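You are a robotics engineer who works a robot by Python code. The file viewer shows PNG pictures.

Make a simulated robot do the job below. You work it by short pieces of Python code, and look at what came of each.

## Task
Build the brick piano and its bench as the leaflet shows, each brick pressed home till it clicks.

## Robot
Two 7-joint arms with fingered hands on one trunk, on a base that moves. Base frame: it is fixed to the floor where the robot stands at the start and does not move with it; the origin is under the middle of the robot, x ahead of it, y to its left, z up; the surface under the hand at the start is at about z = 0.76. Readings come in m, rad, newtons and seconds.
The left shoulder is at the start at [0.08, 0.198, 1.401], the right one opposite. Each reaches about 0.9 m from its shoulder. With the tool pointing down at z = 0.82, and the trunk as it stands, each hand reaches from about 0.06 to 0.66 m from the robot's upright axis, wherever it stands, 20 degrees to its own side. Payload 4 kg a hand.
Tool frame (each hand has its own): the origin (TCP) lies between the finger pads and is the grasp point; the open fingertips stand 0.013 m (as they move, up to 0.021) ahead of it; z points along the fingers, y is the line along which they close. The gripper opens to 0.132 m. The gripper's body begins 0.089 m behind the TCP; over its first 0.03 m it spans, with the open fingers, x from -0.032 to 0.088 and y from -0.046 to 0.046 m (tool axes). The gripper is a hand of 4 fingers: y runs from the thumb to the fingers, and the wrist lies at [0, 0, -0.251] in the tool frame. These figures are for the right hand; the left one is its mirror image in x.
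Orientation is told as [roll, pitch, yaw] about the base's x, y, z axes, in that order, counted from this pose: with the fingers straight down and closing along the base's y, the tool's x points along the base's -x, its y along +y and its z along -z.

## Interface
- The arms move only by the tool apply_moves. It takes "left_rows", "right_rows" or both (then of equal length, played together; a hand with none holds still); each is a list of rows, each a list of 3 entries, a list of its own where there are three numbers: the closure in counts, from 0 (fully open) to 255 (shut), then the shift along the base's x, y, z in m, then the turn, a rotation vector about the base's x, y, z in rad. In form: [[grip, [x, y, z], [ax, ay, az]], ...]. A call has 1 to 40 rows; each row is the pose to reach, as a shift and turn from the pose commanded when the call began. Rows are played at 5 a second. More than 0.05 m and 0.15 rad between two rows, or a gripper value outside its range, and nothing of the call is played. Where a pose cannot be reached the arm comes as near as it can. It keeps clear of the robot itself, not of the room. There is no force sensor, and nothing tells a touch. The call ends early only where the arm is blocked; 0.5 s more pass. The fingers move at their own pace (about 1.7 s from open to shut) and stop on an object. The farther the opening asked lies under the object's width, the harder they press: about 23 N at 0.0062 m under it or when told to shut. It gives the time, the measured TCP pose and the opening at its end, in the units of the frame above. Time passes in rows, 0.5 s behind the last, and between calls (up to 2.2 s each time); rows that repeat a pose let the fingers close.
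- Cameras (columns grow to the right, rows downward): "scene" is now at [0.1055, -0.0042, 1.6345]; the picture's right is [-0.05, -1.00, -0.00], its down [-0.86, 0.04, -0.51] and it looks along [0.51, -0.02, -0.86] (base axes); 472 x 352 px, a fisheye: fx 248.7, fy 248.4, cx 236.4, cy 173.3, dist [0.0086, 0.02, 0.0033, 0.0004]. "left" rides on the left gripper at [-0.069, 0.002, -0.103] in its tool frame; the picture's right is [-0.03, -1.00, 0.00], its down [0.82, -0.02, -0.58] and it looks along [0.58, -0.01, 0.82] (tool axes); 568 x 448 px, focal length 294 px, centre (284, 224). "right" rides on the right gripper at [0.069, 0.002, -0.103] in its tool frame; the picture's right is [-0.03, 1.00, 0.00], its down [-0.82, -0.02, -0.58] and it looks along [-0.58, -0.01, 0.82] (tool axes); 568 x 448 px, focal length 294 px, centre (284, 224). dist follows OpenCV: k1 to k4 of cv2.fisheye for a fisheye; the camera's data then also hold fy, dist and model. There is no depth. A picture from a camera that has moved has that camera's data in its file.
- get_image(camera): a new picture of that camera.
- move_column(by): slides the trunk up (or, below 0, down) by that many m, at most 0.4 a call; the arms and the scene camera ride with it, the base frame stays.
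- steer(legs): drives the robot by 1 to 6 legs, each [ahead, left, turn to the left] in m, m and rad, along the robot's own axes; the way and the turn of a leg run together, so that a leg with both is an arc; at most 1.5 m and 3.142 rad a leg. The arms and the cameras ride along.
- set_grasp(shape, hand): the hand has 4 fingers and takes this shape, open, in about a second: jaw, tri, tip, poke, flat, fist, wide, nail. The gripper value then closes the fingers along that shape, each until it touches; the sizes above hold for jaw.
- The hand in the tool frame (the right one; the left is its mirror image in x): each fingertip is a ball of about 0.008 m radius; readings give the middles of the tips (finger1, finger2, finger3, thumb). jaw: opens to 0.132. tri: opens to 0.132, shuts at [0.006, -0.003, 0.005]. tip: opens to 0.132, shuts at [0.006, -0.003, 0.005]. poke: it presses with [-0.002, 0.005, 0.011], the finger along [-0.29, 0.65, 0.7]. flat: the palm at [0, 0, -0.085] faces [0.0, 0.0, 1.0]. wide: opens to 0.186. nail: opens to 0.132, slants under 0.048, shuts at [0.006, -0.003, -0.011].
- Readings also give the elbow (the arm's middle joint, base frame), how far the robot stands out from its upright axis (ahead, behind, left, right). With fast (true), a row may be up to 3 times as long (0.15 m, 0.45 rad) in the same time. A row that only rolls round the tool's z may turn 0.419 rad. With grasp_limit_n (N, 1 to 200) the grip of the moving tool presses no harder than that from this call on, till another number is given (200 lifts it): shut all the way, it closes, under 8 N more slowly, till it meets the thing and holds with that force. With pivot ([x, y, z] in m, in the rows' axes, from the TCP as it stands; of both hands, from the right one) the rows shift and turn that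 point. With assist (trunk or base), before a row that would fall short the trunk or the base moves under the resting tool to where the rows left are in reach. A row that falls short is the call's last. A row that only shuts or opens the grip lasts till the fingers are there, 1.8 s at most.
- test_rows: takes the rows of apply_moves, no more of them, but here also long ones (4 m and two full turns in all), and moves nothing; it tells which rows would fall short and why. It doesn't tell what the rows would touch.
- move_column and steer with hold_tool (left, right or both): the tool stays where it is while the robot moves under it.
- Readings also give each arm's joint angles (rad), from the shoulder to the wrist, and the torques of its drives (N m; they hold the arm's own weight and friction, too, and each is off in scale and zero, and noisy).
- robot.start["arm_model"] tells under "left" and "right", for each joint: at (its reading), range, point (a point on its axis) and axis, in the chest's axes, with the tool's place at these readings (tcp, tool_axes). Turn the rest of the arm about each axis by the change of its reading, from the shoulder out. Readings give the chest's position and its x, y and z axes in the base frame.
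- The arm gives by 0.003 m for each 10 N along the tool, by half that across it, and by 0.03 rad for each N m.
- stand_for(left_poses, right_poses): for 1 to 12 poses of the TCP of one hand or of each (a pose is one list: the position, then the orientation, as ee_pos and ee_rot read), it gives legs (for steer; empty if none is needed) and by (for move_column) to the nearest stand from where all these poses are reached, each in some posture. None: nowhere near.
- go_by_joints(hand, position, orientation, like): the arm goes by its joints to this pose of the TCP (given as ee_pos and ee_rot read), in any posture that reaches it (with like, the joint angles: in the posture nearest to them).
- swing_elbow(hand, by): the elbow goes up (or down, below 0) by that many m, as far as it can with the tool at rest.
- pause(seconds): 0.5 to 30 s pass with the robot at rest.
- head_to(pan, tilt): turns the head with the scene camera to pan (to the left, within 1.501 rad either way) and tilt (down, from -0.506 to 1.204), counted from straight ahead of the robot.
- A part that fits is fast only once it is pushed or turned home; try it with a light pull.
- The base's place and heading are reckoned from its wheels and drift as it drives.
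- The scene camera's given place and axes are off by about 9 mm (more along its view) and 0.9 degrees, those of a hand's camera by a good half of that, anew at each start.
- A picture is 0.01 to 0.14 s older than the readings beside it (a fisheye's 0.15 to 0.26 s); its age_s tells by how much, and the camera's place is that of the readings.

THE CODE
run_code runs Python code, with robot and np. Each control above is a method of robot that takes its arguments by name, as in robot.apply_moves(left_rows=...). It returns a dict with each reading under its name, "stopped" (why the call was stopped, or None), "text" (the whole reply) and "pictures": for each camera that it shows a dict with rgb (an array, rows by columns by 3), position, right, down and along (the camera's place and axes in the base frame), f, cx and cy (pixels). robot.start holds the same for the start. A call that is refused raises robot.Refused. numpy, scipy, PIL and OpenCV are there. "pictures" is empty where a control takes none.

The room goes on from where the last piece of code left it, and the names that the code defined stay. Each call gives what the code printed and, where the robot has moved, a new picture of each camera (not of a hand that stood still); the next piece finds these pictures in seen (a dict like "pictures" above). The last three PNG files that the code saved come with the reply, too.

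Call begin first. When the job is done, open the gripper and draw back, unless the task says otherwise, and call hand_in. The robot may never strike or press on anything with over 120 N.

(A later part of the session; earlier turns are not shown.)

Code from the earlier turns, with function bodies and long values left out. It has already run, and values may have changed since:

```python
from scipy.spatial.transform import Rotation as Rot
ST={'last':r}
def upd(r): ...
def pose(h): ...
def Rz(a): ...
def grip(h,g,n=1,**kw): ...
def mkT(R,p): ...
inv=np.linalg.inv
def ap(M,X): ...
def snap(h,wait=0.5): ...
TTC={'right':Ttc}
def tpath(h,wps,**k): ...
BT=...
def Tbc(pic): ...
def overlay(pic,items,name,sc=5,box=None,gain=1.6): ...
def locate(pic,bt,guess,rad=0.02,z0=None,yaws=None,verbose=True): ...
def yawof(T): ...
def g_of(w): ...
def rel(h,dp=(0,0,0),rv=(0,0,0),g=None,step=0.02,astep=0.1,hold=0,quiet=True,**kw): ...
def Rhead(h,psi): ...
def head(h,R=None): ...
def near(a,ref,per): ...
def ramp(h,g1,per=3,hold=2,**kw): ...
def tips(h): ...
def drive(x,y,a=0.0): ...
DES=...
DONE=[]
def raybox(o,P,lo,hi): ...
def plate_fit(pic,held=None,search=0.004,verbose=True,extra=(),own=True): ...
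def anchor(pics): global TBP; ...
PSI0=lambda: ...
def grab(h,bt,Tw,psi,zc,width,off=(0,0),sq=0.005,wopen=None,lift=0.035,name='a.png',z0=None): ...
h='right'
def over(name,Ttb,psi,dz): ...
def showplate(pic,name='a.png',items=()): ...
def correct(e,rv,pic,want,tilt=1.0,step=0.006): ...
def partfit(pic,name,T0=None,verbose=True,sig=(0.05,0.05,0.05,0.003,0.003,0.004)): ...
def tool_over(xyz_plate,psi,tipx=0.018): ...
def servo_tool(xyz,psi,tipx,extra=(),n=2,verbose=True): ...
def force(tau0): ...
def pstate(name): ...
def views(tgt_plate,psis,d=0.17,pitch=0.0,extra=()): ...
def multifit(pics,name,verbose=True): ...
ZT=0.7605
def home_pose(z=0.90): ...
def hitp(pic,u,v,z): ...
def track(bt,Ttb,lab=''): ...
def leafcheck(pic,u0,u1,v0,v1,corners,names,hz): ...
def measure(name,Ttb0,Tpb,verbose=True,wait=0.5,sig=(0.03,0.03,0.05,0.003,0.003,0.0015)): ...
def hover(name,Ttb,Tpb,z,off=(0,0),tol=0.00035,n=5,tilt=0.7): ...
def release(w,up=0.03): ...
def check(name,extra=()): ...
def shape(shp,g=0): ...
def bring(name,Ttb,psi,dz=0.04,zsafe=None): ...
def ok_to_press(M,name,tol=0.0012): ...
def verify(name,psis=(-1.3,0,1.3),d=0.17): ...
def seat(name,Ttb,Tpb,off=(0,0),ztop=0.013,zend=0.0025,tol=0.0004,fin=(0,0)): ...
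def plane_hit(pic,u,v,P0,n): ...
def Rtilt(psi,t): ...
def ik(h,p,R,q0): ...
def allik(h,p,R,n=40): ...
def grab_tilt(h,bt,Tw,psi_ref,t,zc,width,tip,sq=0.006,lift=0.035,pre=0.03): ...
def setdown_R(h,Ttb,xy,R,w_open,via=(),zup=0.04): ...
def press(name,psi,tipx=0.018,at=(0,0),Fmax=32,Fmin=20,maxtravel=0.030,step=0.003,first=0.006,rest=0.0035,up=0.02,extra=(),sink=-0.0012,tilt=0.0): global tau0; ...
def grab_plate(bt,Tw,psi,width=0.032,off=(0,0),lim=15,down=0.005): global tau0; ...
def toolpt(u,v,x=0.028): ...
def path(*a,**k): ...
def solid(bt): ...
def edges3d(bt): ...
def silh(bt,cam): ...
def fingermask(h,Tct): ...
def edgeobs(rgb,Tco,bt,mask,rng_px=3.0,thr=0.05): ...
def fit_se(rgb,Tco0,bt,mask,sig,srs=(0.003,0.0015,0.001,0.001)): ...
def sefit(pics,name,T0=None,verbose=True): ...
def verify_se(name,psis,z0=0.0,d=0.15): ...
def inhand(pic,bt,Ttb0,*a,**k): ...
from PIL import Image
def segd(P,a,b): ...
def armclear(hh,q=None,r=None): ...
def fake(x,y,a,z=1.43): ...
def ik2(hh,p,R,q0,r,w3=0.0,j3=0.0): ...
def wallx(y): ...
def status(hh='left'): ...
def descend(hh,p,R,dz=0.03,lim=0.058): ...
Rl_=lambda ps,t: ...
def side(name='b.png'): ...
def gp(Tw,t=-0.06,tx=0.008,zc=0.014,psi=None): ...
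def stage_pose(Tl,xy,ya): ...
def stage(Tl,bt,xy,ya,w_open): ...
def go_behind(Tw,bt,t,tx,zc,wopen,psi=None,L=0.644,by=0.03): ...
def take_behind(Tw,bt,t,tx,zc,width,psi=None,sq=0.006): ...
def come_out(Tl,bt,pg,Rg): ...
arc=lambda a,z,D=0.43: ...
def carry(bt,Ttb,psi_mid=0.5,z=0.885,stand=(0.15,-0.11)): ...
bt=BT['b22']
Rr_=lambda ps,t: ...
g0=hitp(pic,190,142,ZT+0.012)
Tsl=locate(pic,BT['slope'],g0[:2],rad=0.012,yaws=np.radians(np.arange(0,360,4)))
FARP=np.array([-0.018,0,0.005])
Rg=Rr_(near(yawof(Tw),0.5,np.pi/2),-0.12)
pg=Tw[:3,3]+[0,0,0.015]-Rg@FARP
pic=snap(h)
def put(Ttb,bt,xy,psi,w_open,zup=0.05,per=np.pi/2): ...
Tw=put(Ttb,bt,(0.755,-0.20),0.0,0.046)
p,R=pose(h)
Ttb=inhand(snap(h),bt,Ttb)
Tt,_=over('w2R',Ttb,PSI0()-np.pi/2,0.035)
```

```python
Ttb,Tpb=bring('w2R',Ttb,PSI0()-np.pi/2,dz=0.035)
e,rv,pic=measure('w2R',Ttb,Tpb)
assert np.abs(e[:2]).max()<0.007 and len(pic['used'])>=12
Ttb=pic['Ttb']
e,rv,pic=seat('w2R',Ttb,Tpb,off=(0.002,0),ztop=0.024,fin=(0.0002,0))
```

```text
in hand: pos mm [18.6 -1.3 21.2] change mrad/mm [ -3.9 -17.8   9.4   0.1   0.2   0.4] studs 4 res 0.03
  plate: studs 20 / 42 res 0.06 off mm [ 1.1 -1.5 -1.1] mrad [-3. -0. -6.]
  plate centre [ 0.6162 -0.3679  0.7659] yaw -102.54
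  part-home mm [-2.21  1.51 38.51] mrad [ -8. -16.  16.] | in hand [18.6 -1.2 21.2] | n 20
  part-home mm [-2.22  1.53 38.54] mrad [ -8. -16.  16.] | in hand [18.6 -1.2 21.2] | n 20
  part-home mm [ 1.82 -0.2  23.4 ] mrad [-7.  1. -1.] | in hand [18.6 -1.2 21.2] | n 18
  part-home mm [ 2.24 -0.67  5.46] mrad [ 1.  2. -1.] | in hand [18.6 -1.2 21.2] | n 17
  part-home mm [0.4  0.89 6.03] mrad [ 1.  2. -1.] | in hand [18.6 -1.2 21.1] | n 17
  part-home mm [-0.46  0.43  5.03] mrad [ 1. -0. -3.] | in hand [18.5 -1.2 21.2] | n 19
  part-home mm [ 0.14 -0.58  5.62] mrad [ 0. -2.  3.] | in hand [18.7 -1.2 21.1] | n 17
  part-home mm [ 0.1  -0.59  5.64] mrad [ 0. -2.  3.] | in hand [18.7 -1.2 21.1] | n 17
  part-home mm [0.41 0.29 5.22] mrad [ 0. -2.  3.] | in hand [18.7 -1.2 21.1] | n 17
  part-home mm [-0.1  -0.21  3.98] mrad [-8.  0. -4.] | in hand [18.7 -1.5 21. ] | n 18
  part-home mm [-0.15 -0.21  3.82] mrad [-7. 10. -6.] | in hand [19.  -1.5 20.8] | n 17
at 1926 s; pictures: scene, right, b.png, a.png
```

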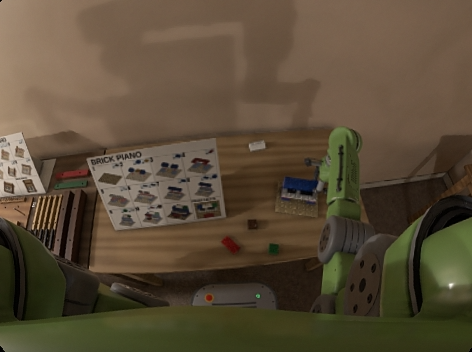

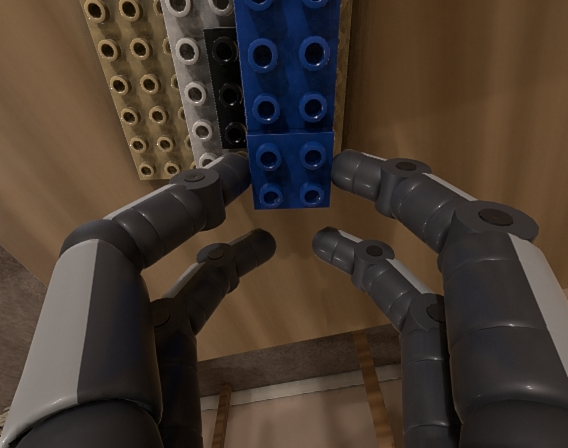

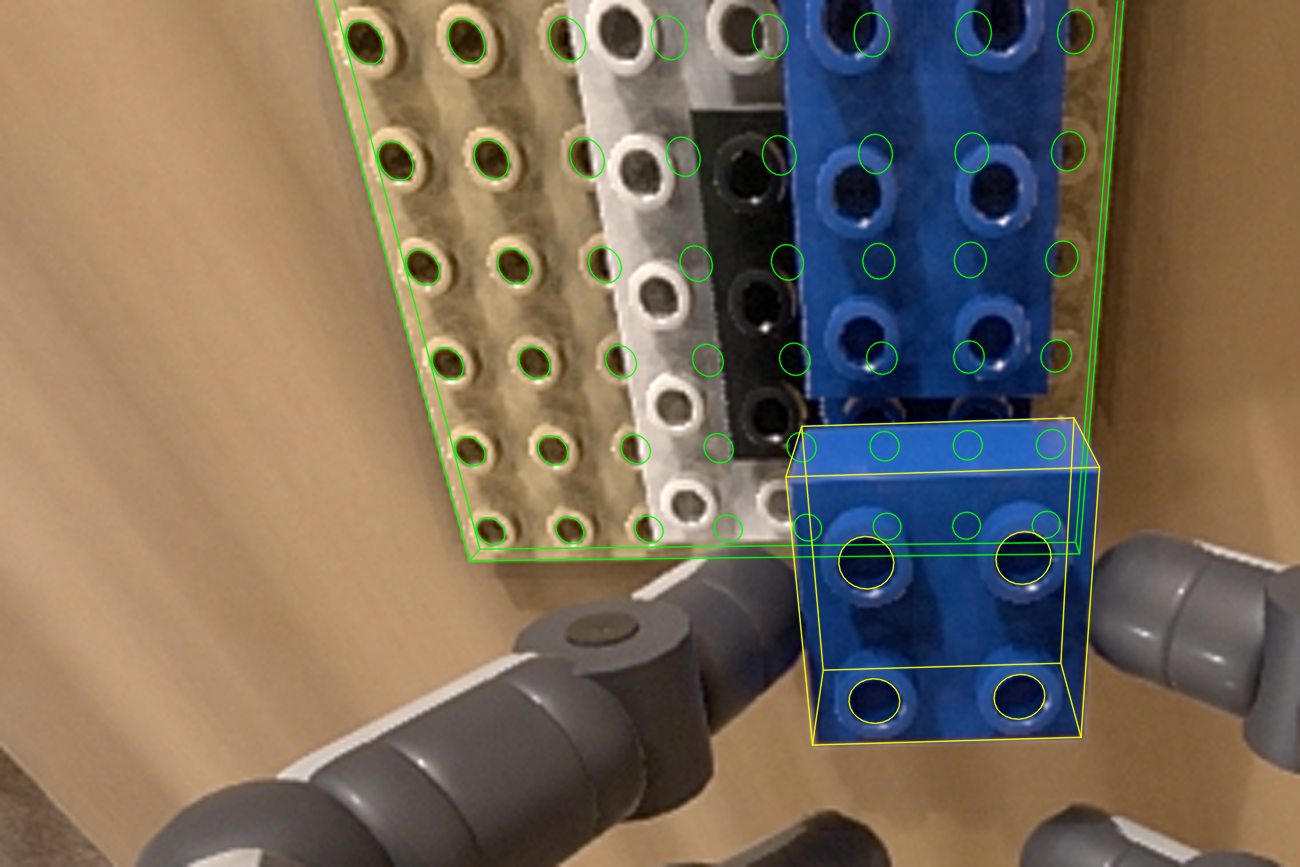

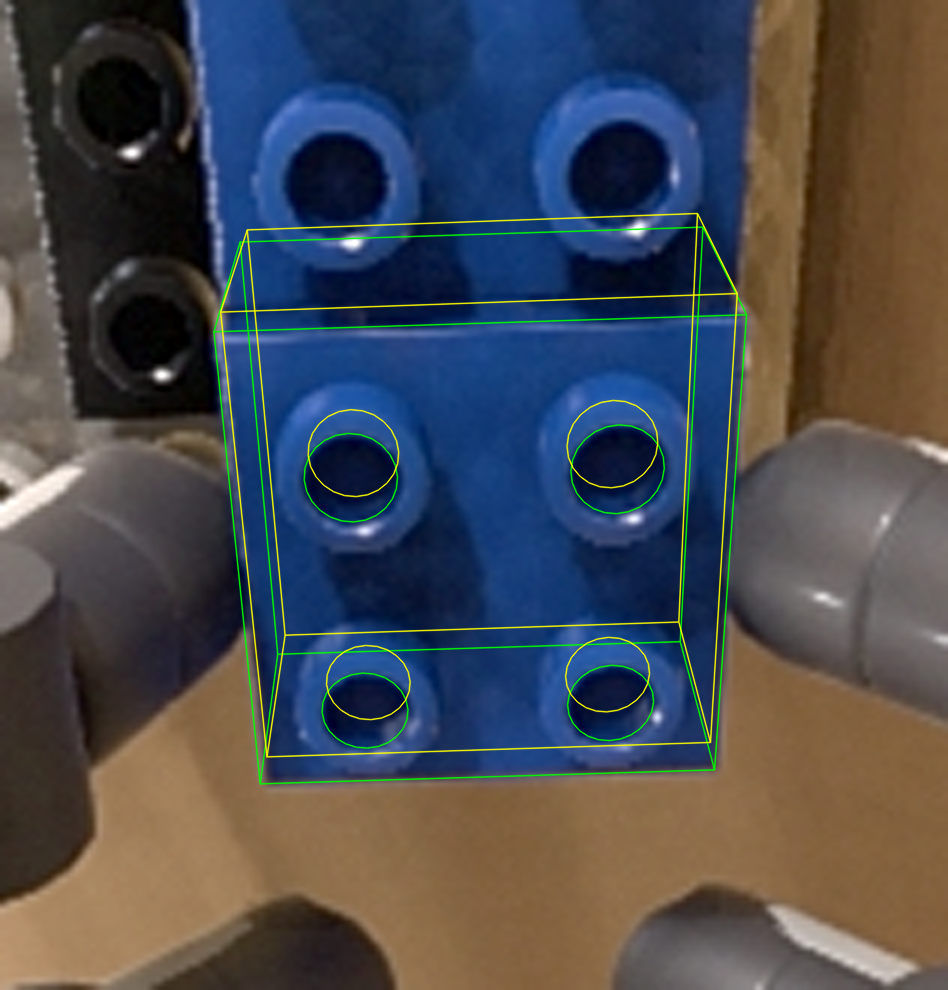

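```python
release(0.046,up=0.035)
M,pic=check('w2R')
if ok_to_press(M,'w2R'):
    shape('jaw',255)
    pic=press('w2R',PSI0()-np.pi/2,tipx=0.018,Fmax=26,Fmin=20)
    shape('jaw',0)
    V,M=verify('w2R',psis=(PSI0()-1.0,PSI0()+0.2,PSI0()+1.3))
```

```text
w2R vs home mm [ 0.01 -0.23  3.83] mrad [-7.  6. -2.] studs 4
   stud offsets: lateral max 0.18, z 3.72..3.94
    6:(-0.6 1.1 2.3) 7N | 9:(-0.9 2.4 0.9) 10N | 12:(-0.9 2.8 0.3) 13N | 15:(-0.6 2.7 -1.2) 15N | 18:(-0.7 2.4 -1.9) 18N | 21:(-0.3 3.2 -2.8) 22N
w2R vs home mm [-0.07 -0.1  -0.08] mrad [-3.  6. -0.] stud z -0.15 -0.0 res 0.07 n [4, 4, 4]
  plate centre [ 0.6171 -0.3687  0.7673] yaw -102.48
at 1953 s; pictures: scene, right, a.png
```

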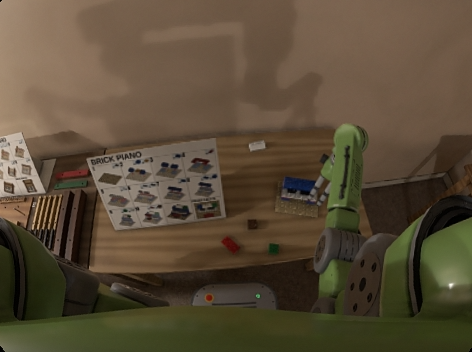

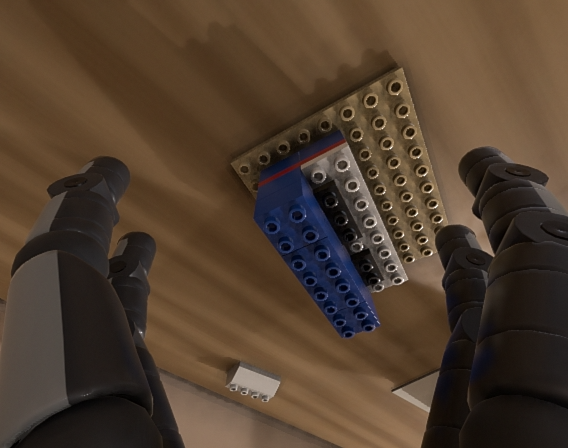

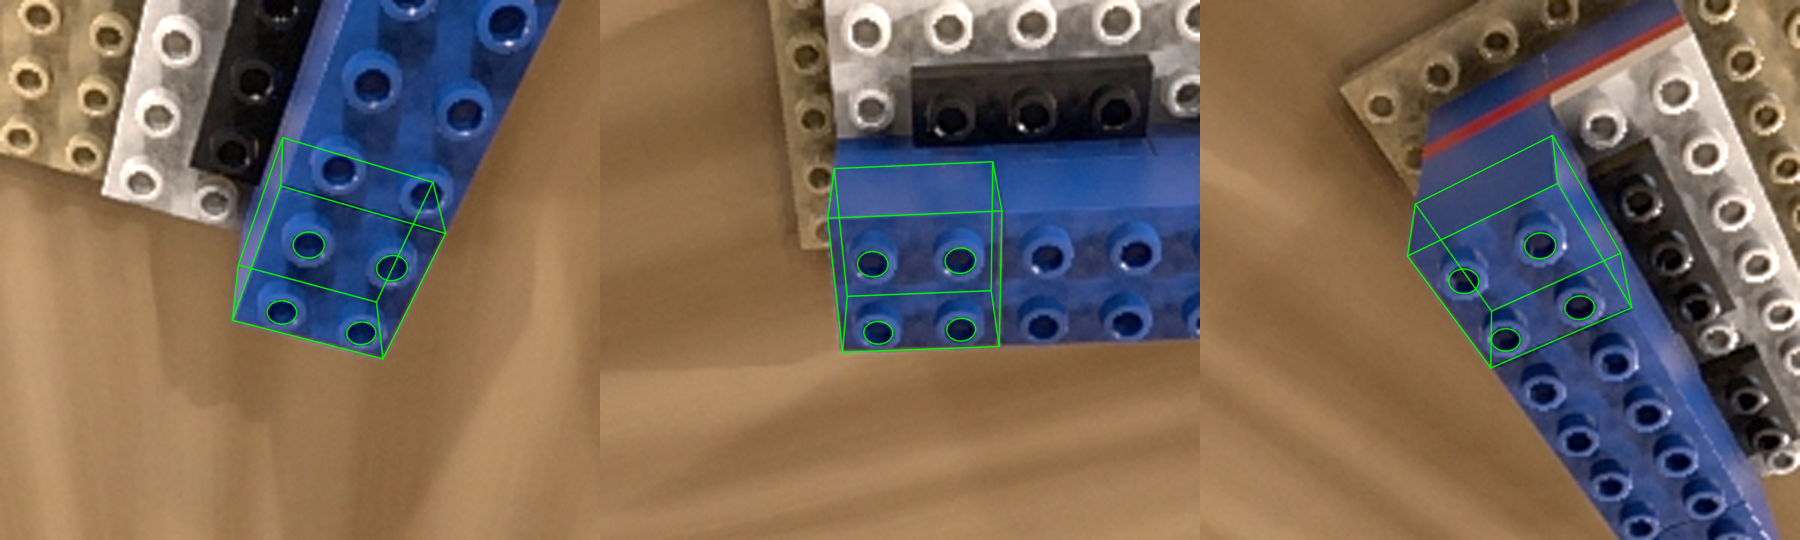

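```python
DONE.append('w2R')
home_pose(z=0.93); drive(0.30,-0.12)
bt=BT['slope']; print(bt)
Rg=Rr_(yawof(Tsl)+np.pi/2,0); pg=ap(Tsl,[0,0.004,0.014])-Rg@FARP
path(h,[([0.79,-0.24,0.90],Rg),(pg+[-0.005,0,0.045],Rg)],g=g_of(0.078),quiet=True,step=0.025); status('right')
pic=snap(h); Tsl=locate(pic,bt,Tsl[:2,3],rad=0.012,yaws=yawof(Tsl)+np.radians(np.arange(-6,6.1,1.5)))
overlay(pic,[(inv(Tbc(pic))@Tsl,bt)],'b.png',6)
```

```text
base [0.3005, -0.1202, -0.009] None
{'nx': 4, 'ny': 2, 'h': 0.0192, 'col': 'white', 'S': array([[-0.024 ,  0.008 ,  0.0232],
       [-0.008 ,  0.008 ,  0.0232],
       [ 0.008 ,  0.008 ,  0.0232],
       [ 0.024 ,  0.008 ,  0.0232]]), 'slope': True}
  p [ 0.843 -0.238  0.824] fore 0.204 slope 4 hand 0.218 wall gap 0.045 chest z 1.3565 q [-0.18  0.02  1.02  0.45  0.56 -1.8  -1.04]
  found [ 0.8615 -0.2369] yaw -78.2 score 0.6 studs 4 / 4 res 0.06
at 1961 s; pictures: scene, right, left, b.png
```

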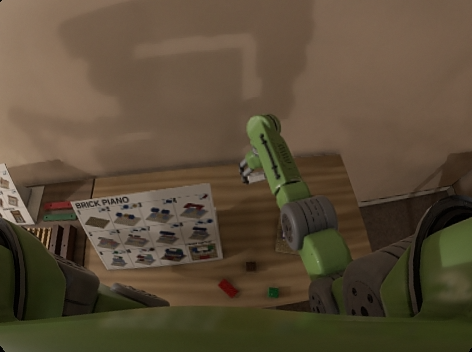

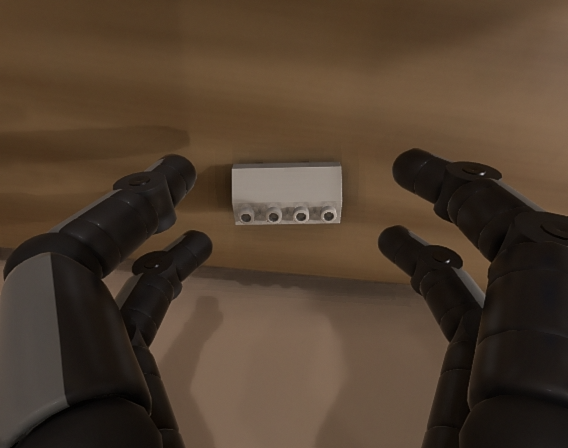

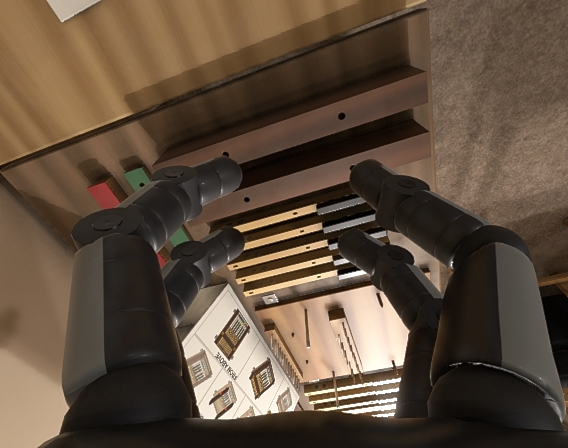

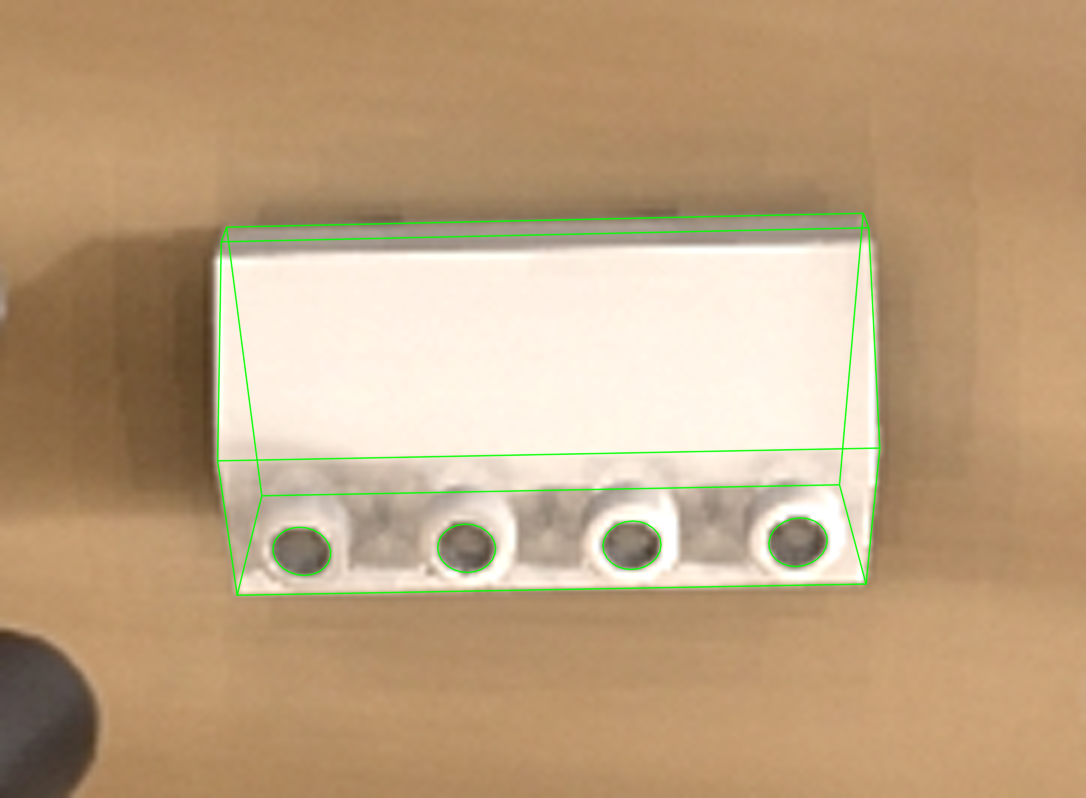

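```python
bt['lip']=0.0064
NEARP=np.array([0.018,0,0.005]); t_=-0.11
def gs(Tw):
    R=Rr_(yawof(Tw)+np.pi/2,t_); return ap(Tw,[0,0.0035,0.0135])-R@NEARP,R
pg,Rg=gs(Tsl)
descend('right',pg+[0,0,0.03],Rg,dz=0.02)
pic=snap(h); Tsl=locate(pic,bt,Tsl[:2,3],rad=0.005,yaws=yawof(Tsl)+np.radians(np.arange(-3,3.1,1.5))); pg,Rg=gs(Tsl)
p0,Ra=pose(h); rel(h,pg-p0,Rot.from_matrix(Rg@Ra.T).as_rotvec(),step=0.008); status('right')
pic=snap(h); Tsl=locate(pic,bt,Tsl[:2,3],rad=0.004,yaws=yawof(Tsl)+np.radians(np.arange(-3,3.1,1.5))); pg,Rg=gs(Tsl)
p0,Ra=pose(h); print('left over',((pg-p0)*1000).round(1))
if np.abs(pg-p0).max()>0.001: rel(h,pg-p0,Rot.from_matrix(Rg@Ra.T).as_rotvec(),step=0.004)
pic=snap(h); Tsl=locate(pic,bt,Tsl[:2,3],rad=0.004,yaws=yawof(Tsl)+np.radians(np.arange(-3,3.1,1.5)))
Ttb=inhand(pic,bt,inv(pic['Tbt'])@Tsl)
ramp(h,g_of(0.064-0.006),per=3); Ttb=inhand(snap(h),bt,Ttb)
rel(h,[0,0,0.010],step=0.004)
tau0=np.array(ST['last']['right_joint torques'])
for k in range(3):
    Ttb,pic=track(bt,Ttb,'held'); upd(robot.pause(seconds=1.5))
overlay(pic,[(inv(TTC[h])@Ttb,bt)],'a.png',6)
```

```text
p [ 0.854 -0.237  0.821] fore 0.205 slope 5 hand 0.223 wall gap 0.042 chest z 1.3565 q [-0.18  0.05  0.98  0.46  0.54 -1.74 -1.07]
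  p [ 0.871 -0.234  0.815] fore 0.203 slope 6 hand 0.225 wall gap 0.037 chest z 1.3565 q [-0.18  0.09  0.93  0.45  0.51 -1.68 -1.1 ]
  p [ 0.882 -0.232  0.81 ] fore 0.204 slope 6 hand 0.229 wall gap 0.027 chest z 1.3565 q [-0.17  0.12  0.89  0.46  0.49 -1.62 -1.12]
  found [ 0.861  -0.2374] yaw -78.2 score 0.56 studs 4 / 4 res 0.24
  p [ 0.882 -0.234  0.779] fore 0.200 slope 11 hand 0.227 wall gap 0.026 chest z 1.3565 q [-0.17  0.17  0.78  0.44  0.44 -1.5  -1.18]
  found [ 0.8603 -0.2378] yaw -78.1 score 0.52 studs 4 / 4 res 0.23
left over [-0.7 -0.7  2.8]
  found [ 0.862 -0.236] yaw -78.1 score 0.53 studs 4 / 4 res 0.34
  in hand: pos mm [23.  -0.1 18.9] change [-1.5 -5.4 -2.3  0.2 -0.8  1.1] studs 4 edge pts 133 res 0.22
  in hand: pos mm [23.1  0.3 19. ] change [ 0.2  0.7  0.3 -0.4 -0.  -0.1] studs 4 edge pts 106 res 0.22
held in hand [23.   0.3 19.1] tilt [-6. 13.] over table 9.7 F -0.4 tips y [ 39.   35.1 -34.  -37.5] z [6.  4.7 4.9 5.3]
held in hand [23.   0.3 19.1] tilt [-7. 13.] over table 9.7 F -0.4 tips y [ 39.   35.1 -34.  -37.5] z [6.  4.7 4.9 5.3]
held in hand [23.   0.2 19.1] tilt [-6. 13.] over table 9.7 F -0.4 tips y [ 39.   35.1 -34.  -37.5] z [6.  4.7 4.9 5.3]
at 1978 s; pictures: scene, right, a.png
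```

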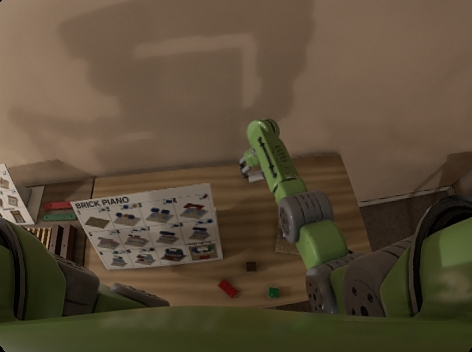

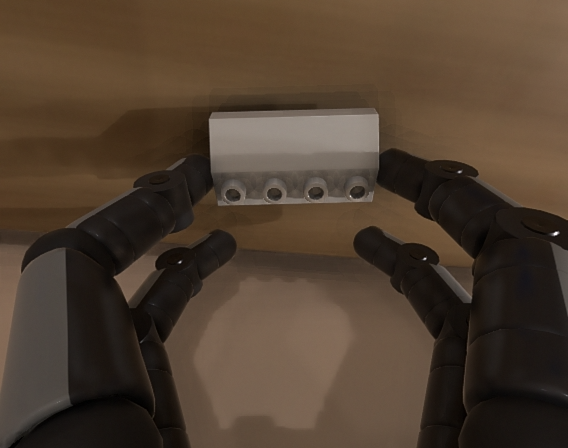

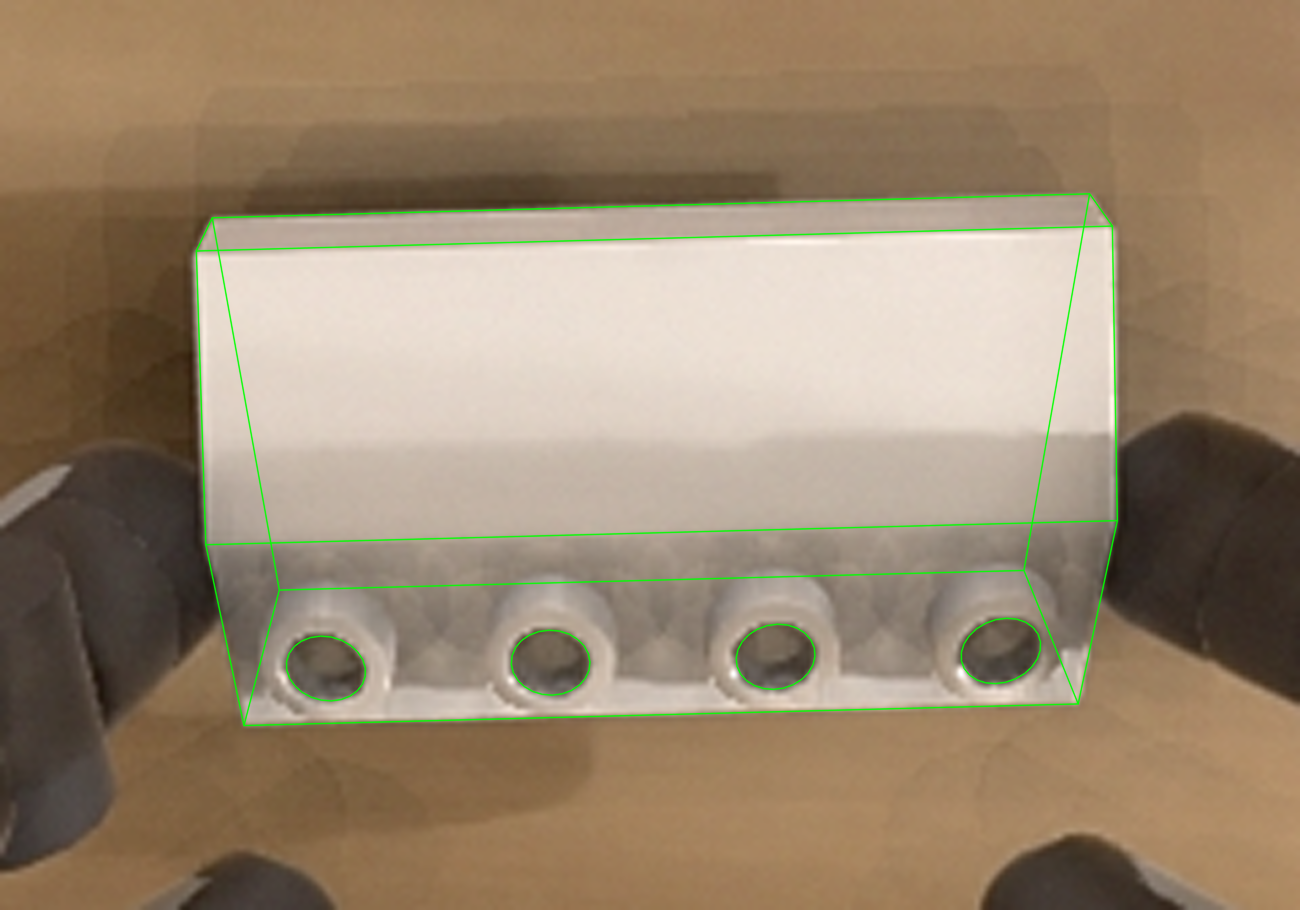

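```python
p,R=pose(h); path(h,[([p[0]-0.02,p[1],0.83],R),([0.80,-0.25,0.89],R)],quiet=True,step=0.015)
drive(0.15,-0.11); Ttb=inhand(snap(h),bt,Ttb)
Tt,Tpb=over('slope',Ttb,PSI0(),0.03); print(np.degrees(yawof(Tpb)),np.degrees(head(h,Tt[:3,:3])),Tt[:3,3])
path(h,[(Tt[:3,3]+[0,0,0.008],Tt[:3,:3]),(Tt[:3,3],Tt[:3,:3])],quiet=True,step=0.02,astep=0.08)
pic=snap('right'); Ttb=inhand(pic,bt,Ttb,sig=(0.03,0.03,0.05,0.003,0.003,0.0015))
plate_fit(pic,held=(bt,Ttb),search=0.0075); anchor([pic])
showplate(pic,'b.png',items=[(inv(TTC['right'])@Ttb,bt)])
e,rv,pic=measure('slope',Ttb,Tpb)
```

```text
base [0.1515, -0.1118, 0.001] None
  in hand: pos mm [23.   0.3 19.1] change [ 3.4 -1.9 -0.1 -0.  -0.   0.1] studs 4 edge pts 112 res 0.19
0.0 -12.31176315526641 [ 0.66873566 -0.38064688  0.88263039]
  in hand: pos mm [23.1  0.3 19.1] change [ 1.5  7.7  2.8 -0.  -0.  -0. ] studs 4 edge pts 105 res 0.15
  plate: studs 15 / 46 res 0.12 off mm [ 1.3 -2.1  0.5] mrad [-1. -1. -2.]
  plate centre [ 0.6147 -0.3696  0.7678] yaw -102.61
  part-home mm [-2.05  1.24 29.92] mrad [8. 9. 6.] | in hand [23.1  0.3 19.1] | n 14
at 1987 s; pictures: scene, right, left, b.png
```

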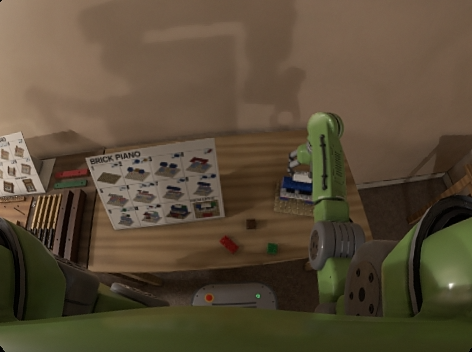

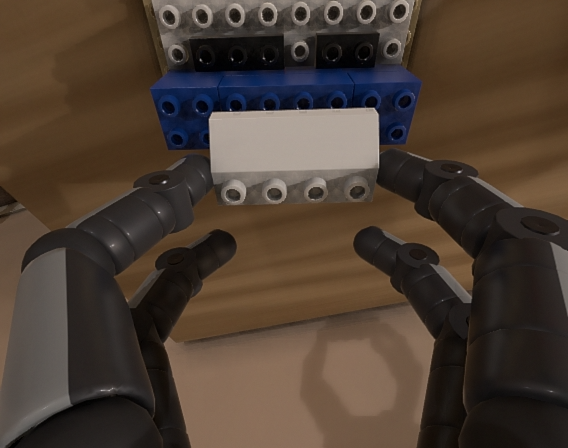

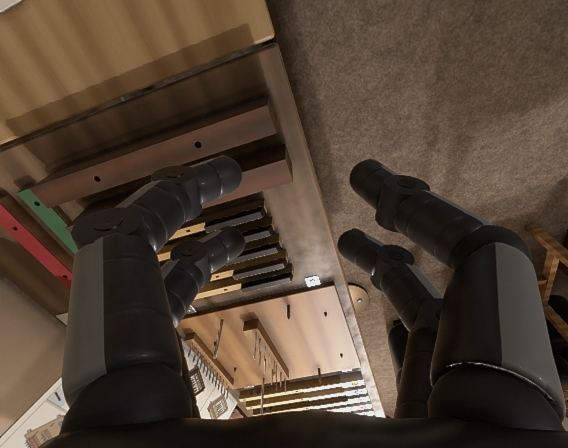

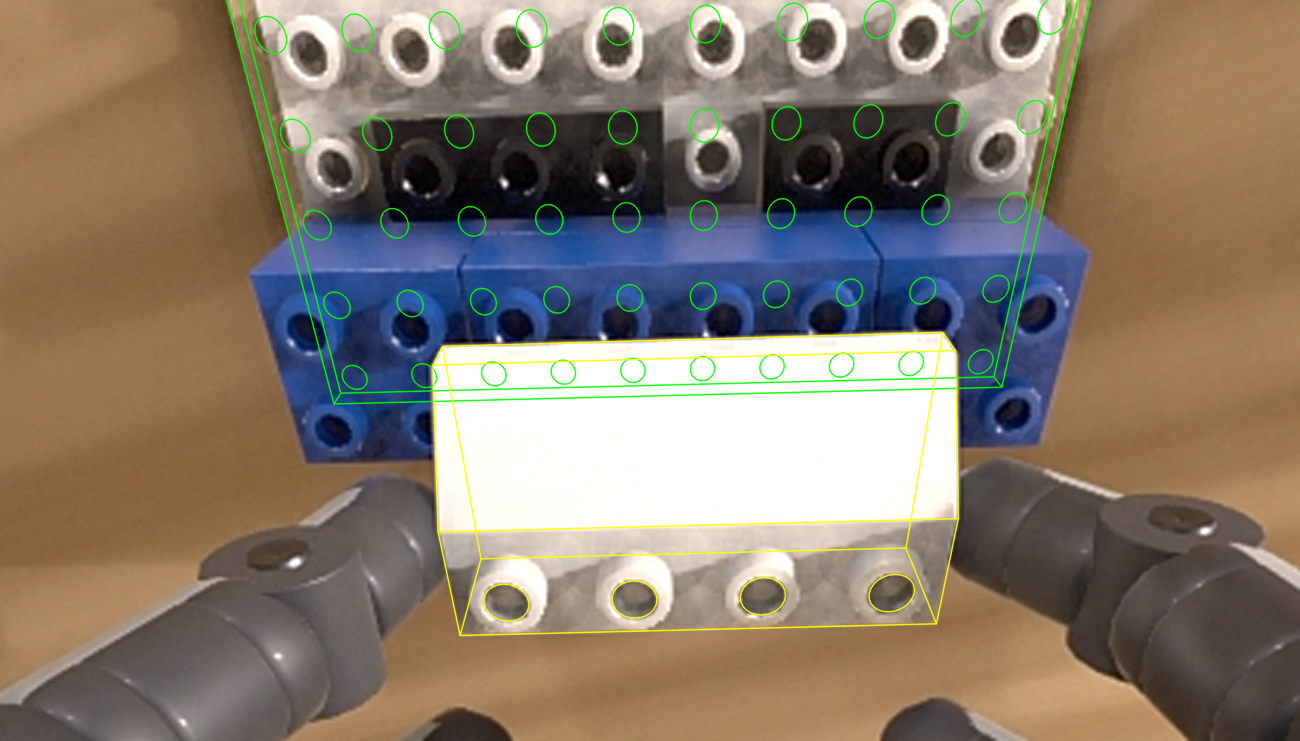

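```python
Ttb=pic['Ttb']
e,rv,pic=seat('slope',Ttb,Tpb)
assert np.abs(e[:2]).max()<0.0008
release(0.078,up=0.035)
pic=snap(h); plate_fit(pic,extra=['slope'])
M=sefit([pic],'slope',DES['slope']['T']@mkT(np.eye(3),[0,0,0.0035]))
overlay(pic,[(pic['Tcp']@M,bt)],'b.png',6)
```

```text
part-home mm [-2.08  1.2  29.94] mrad [8. 8. 6.] | in hand [23.1  0.3 19.1] | n 13
  part-home mm [ 0.06  0.86 13.24] mrad [-3.  5. -3.] | in hand [23.   0.3 19.1] | n 12
  part-home mm [ 0.04 -0.18 12.54] mrad [-4. -6.  5.] | in hand [23.   0.3 19.1] | n 13
  part-home mm [ 0.02 -0.23 12.51] mrad [-4. -6.  5.] | in hand [23.   0.3 19.1] | n 13
  part-home mm [0.01 0.1  5.96] mrad [ 3.  4. -3.] | in hand [23.   0.3 19.1] | n 13
  part-home mm [0.13 0.28 3.54] mrad [-8.  7.  2.] | in hand [23.2 -0.4 18.3] | n 12
  part-home mm [0.15 0.29 3.44] mrad [-7.  4.  1.] | in hand [22.9 -0.4 17.4] | n 13
  plate: studs 16 / 49 res 0.15 off mm [-1.8  1.3 -0.3] mrad [-1. -0. -1.]
slope vs home mm [0.19 0.24 3.47] mrad [-2. -3. -2.] studs off [[0.13, 0.32, 3.37], [0.13, 0.29, 3.43], [0.13, 0.27, 3.48], [0.13, 0.24, 3.54]] n [4]
at 1997 s; pictures: scene, right, a.png, b.png
```

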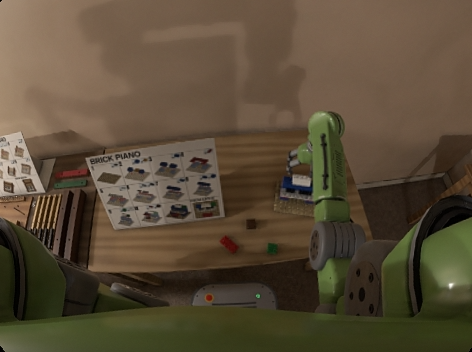

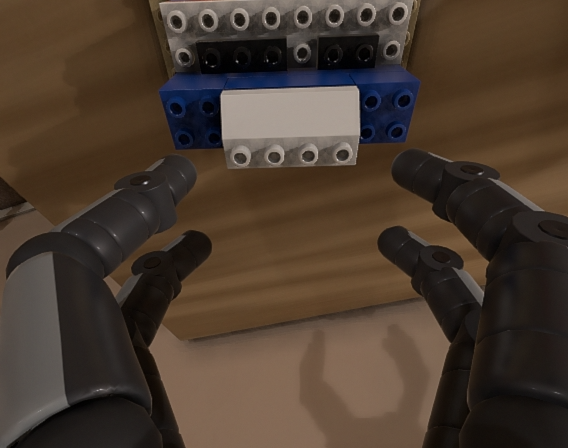

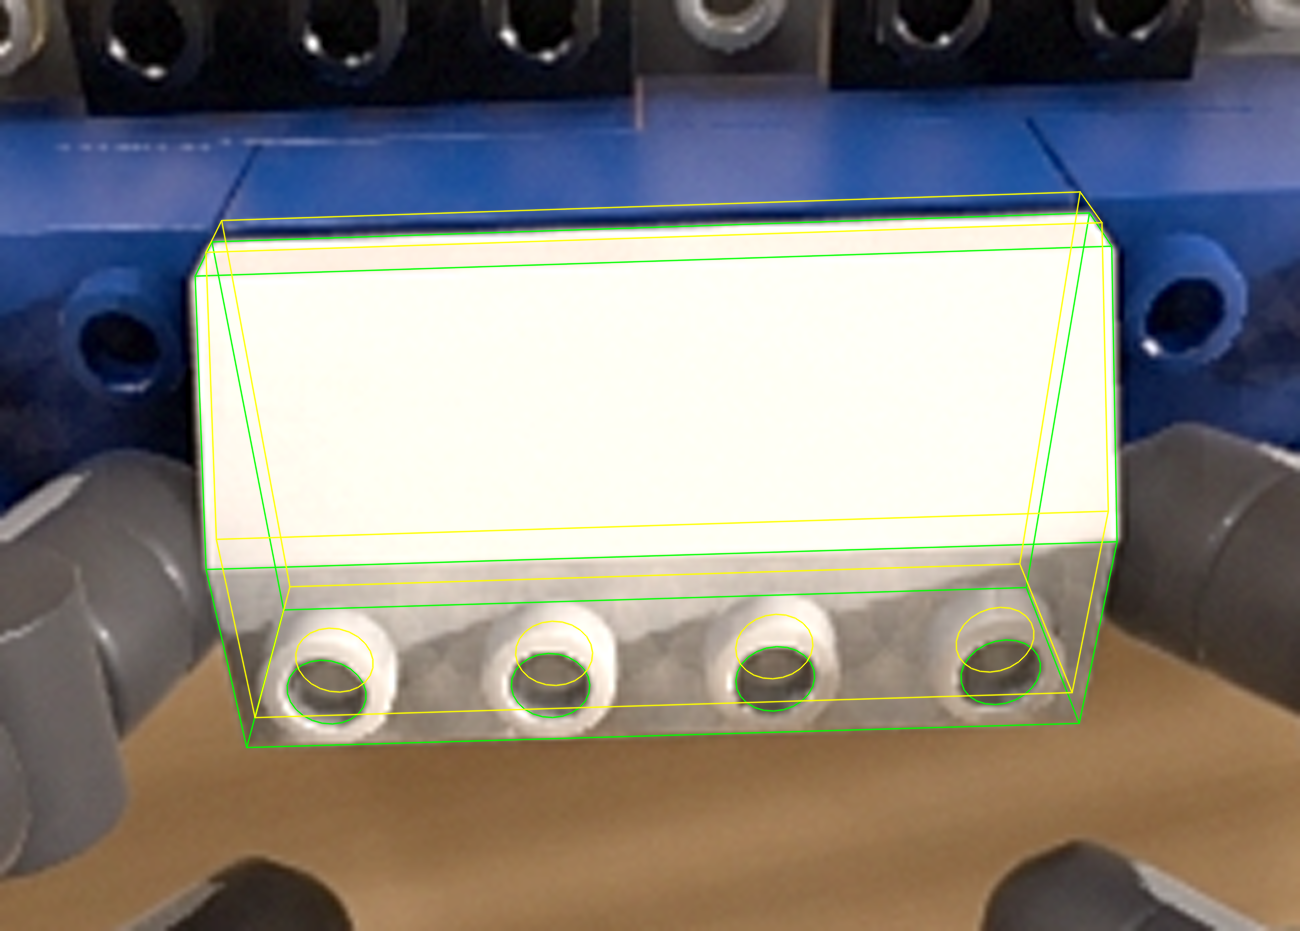

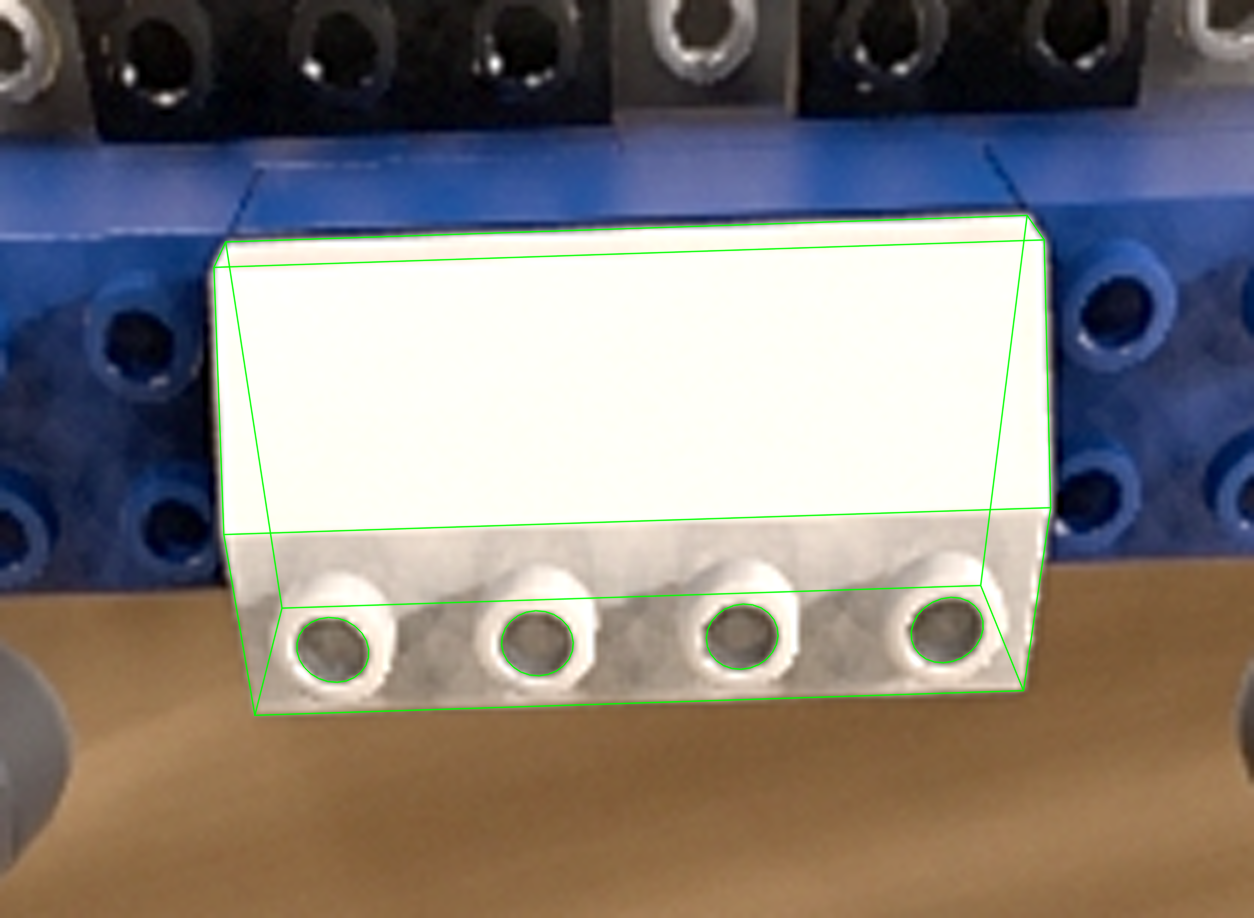

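```python
shape('jaw',255)
pic=press('slope',PSI0()+np.pi/2,tipx=0,at=(0,0.007),sink=-0.0015,Fmin=22,Fmax=27)
Image.fromarray(pic['rgb']).crop((184,60,404,300)).resize((880,960),Image.BICUBIC).save('b.png')
shape('jaw',0)
V,M=verify_se('slope',(PSI0()+1.4,PSI0()+0.2,PSI0()-1.0))
```

```text
6:(-0.9 0.9 3.3) 8N | 9:(-0.9 1.7 2.0) 13N | 12:(-0.8 2.7 0.9) 14N | 15:(-0.8 2.8 0.6) 18N | 18:(-0.7 3.1 0.4) 23N | 21:(-0.7 3.3 0.1) 28N
slope vs home mm [ 0.14 -0.03  2.42] mrad [-130.   -4.   -2.] studs off [[0.08, 2.94, 1.1], [0.08, 2.92, 1.15], [0.08, 2.9, 1.21], [0.08, 2.88, 1.27]] n [4, 4, 4]
  plate centre [ 0.6145 -0.3688  0.7672] yaw -102.57
at 2031 s; pictures: scene, right, b.png, a.png
```

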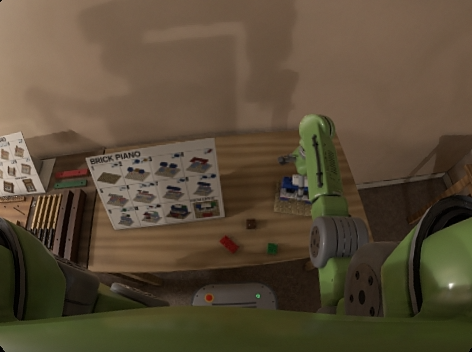

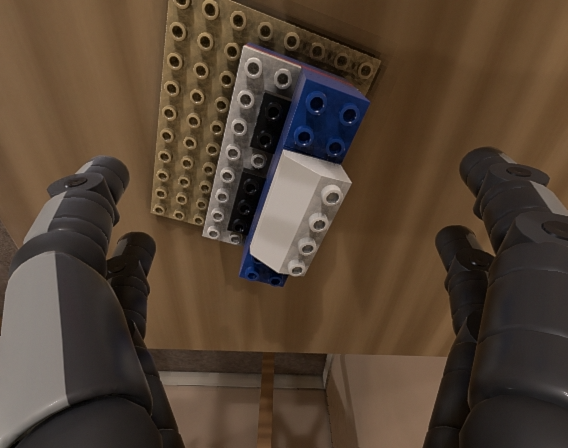

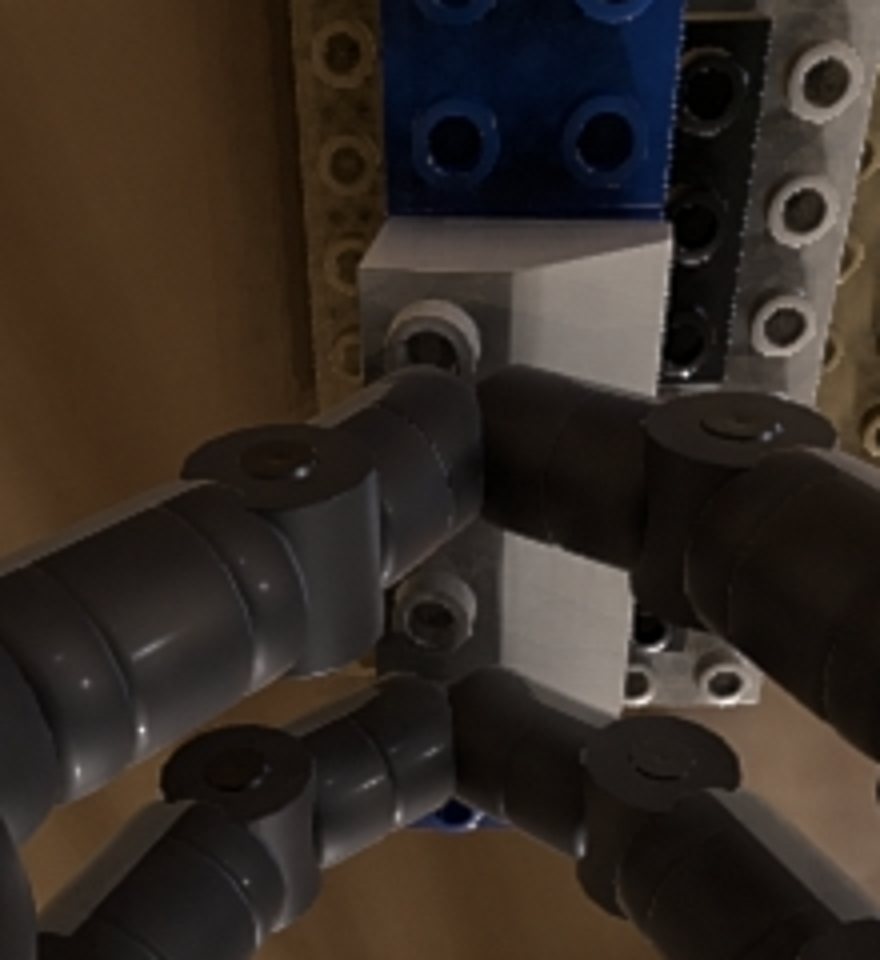

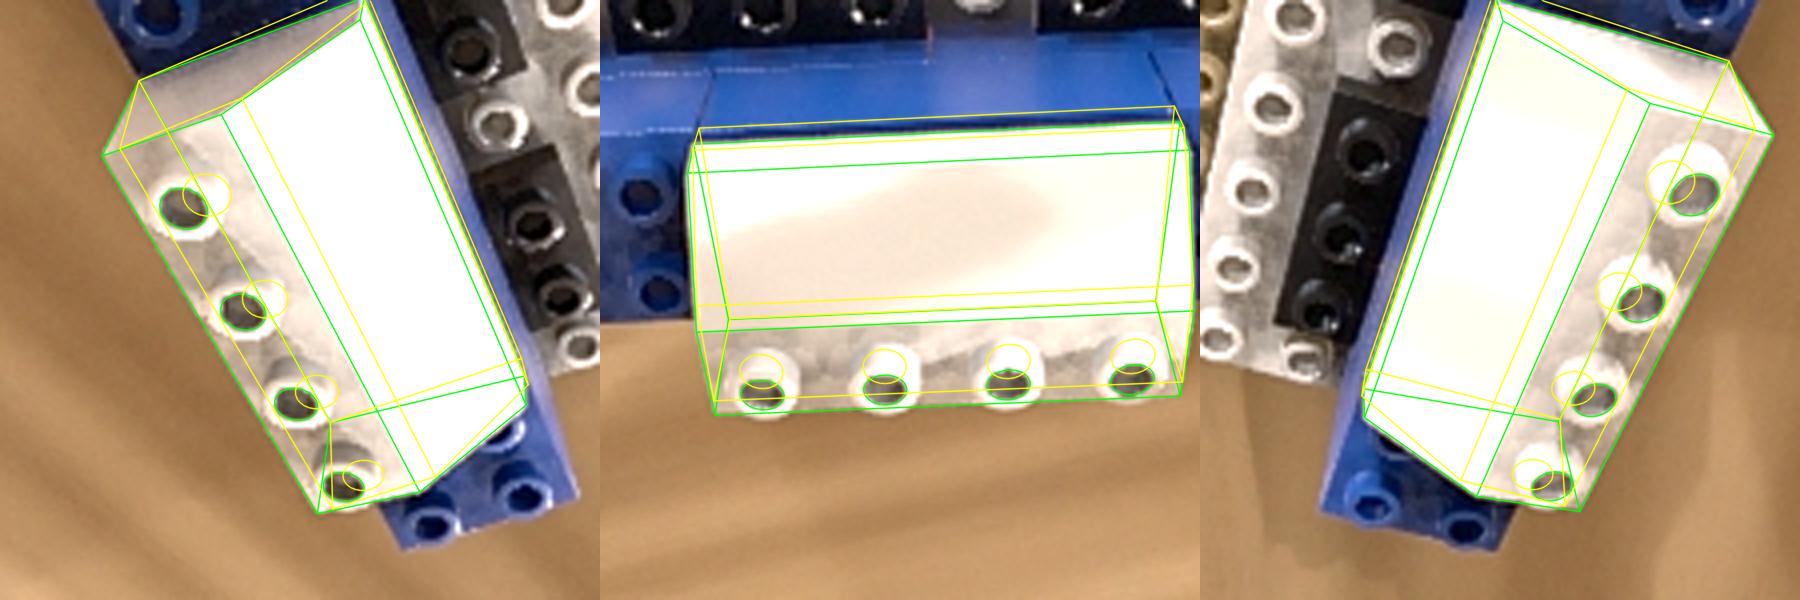

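```python
from scipy.optimize import fsolve
def prof(Mx):
    P=np.array([[0,-0.0158,0],[0,0.0158,0],[0,0.0158,0.0192],[0,0,0.0192],[0,-0.0158,0.0064]])
    return ap(inv(DES['slope']['T'])@Mx,P)[:,1:]*1000
def nearest(P,c):
    best=None
    for i in range(len(P)):
        a,b=P[i],P[(i+1)%len(P)]; t=np.clip((c-a)@(b-a)/((b-a)@(b-a)),0,1); q=a+t*(b-a); d=np.linalg.norm(c-q)
        if best is None or d<best[0]: best=(d,q)
    return best
for lab,Mx in (('now',M),('home',DES['slope']['T'])):
    P=prof(Mx)
    for sep in (29,31,33,35,37):
        yc,z=fsolve(lambda v:[nearest(P,np.array([v[0]-sep/2,v[1]]))[0]-7.5,nearest(P,np.array([v[0]+sep/2,v[1]]))[0]-7.5],[8,23])
        cf,cb=np.array([yc-sep/2,z]),np.array([yc+sep/2,z]); nf=nearest(P,cf)[1]-cf; nb=nearest(P,cb)[1]-cb
        Ff=nf/nf[0]; Fb=-nb/nb[0]; Vv=-(Ff[1]+Fb[1]); Ye=(-Ff[1]*cf[0]-Fb[1]*cb[0])/Vv
        print(lab,'sep',sep,'centre Y %.1f z %.1f  V/H %.2f  acts at Y %.1f'%(yc,z,Vv,Ye))
print(g_of(0.016),g_of(0.018))
```

```text
now sep 29 centre Y 8.5 z 25.1  V/H 2.78  acts at Y 6.1
now sep 31 centre Y 8.3 z 24.3  V/H 2.49  acts at Y 3.6
now sep 33 centre Y 7.9 z 23.5  V/H 2.27  acts at Y 0.8
now sep 35 centre Y 7.4 z 22.6  V/H 2.09  acts at Y -2.3
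now sep 37 centre Y 6.8 z 21.6  V/H 1.93  acts at Y -5.9
home sep 29 centre Y 7.6 z 23.3  V/H 1.88  acts at Y 3.1
home sep 31 centre Y 7.2 z 22.1  V/H 1.66  acts at Y -0.4
home sep 33 centre Y 6.6 z 20.8  V/H 1.46  acts at Y -4.8
home sep 35 centre Y 5.8 z 19.4  V/H 1.26  acts at Y -11.1
home sep 37 centre Y 4.8 z 17.8  V/H 1.23  acts at Y -13.7
223 219
at 2031 s; pictures: none, as the robot has not moved
```

```python
grip(h,g_of(0.0145),4); print(tips(h))
pic=press('slope',PSI0()+np.pi/2,tipx=0,at=(0,0.0075),rest=-0.0055,first=0.005,sink=-0.0095,Fmin=19,Fmax=24,up=0.025)
print(np.array(robot.get_image(camera='right').get('right_fingertips',[0]))*1000)
Image.fromarray(pic['rgb']).crop((184,60,404,300)).resize((880,960),Image.BICUBIC).save('b.png')
shape('jaw',0)
V,M=verify_se('slope',(PSI0()+1.4,PSI0()+0.2,PSI0()-1.0))
```

```text
[[18.1, 14.7, 4.5], [-17.7, 14.9, 4.8], [-17.8, -15.0, 4.9], [19.2, -16.2, 5.9]]
    5:(0.4 -0.0 -7.3) 4N | 8:(-0.1 0.1 -7.5) 7N | 11:(-0.1 0.2 -7.6) 11N | 14:(-0.1 0.3 -7.5) 14N | 17:(-0.1 0.5 -7.7) 18N | 20:(-0.1 0.3 -7.8) 23N | 23:(-0.1 0.6 -8.7) 27N
[0]
slope vs home mm [ 0.14 -0.    1.22] mrad [-55.  -2.   2.] studs off [[0.08, 1.23, 0.69], [0.08, 1.26, 0.72], [0.08, 1.28, 0.76], [0.08, 1.31, 0.8]] n [4, 4, 4]
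  plate centre [ 0.6151 -0.3692  0.7674] yaw -102.5
at 2062 s; pictures: scene, b.png, a.png
```

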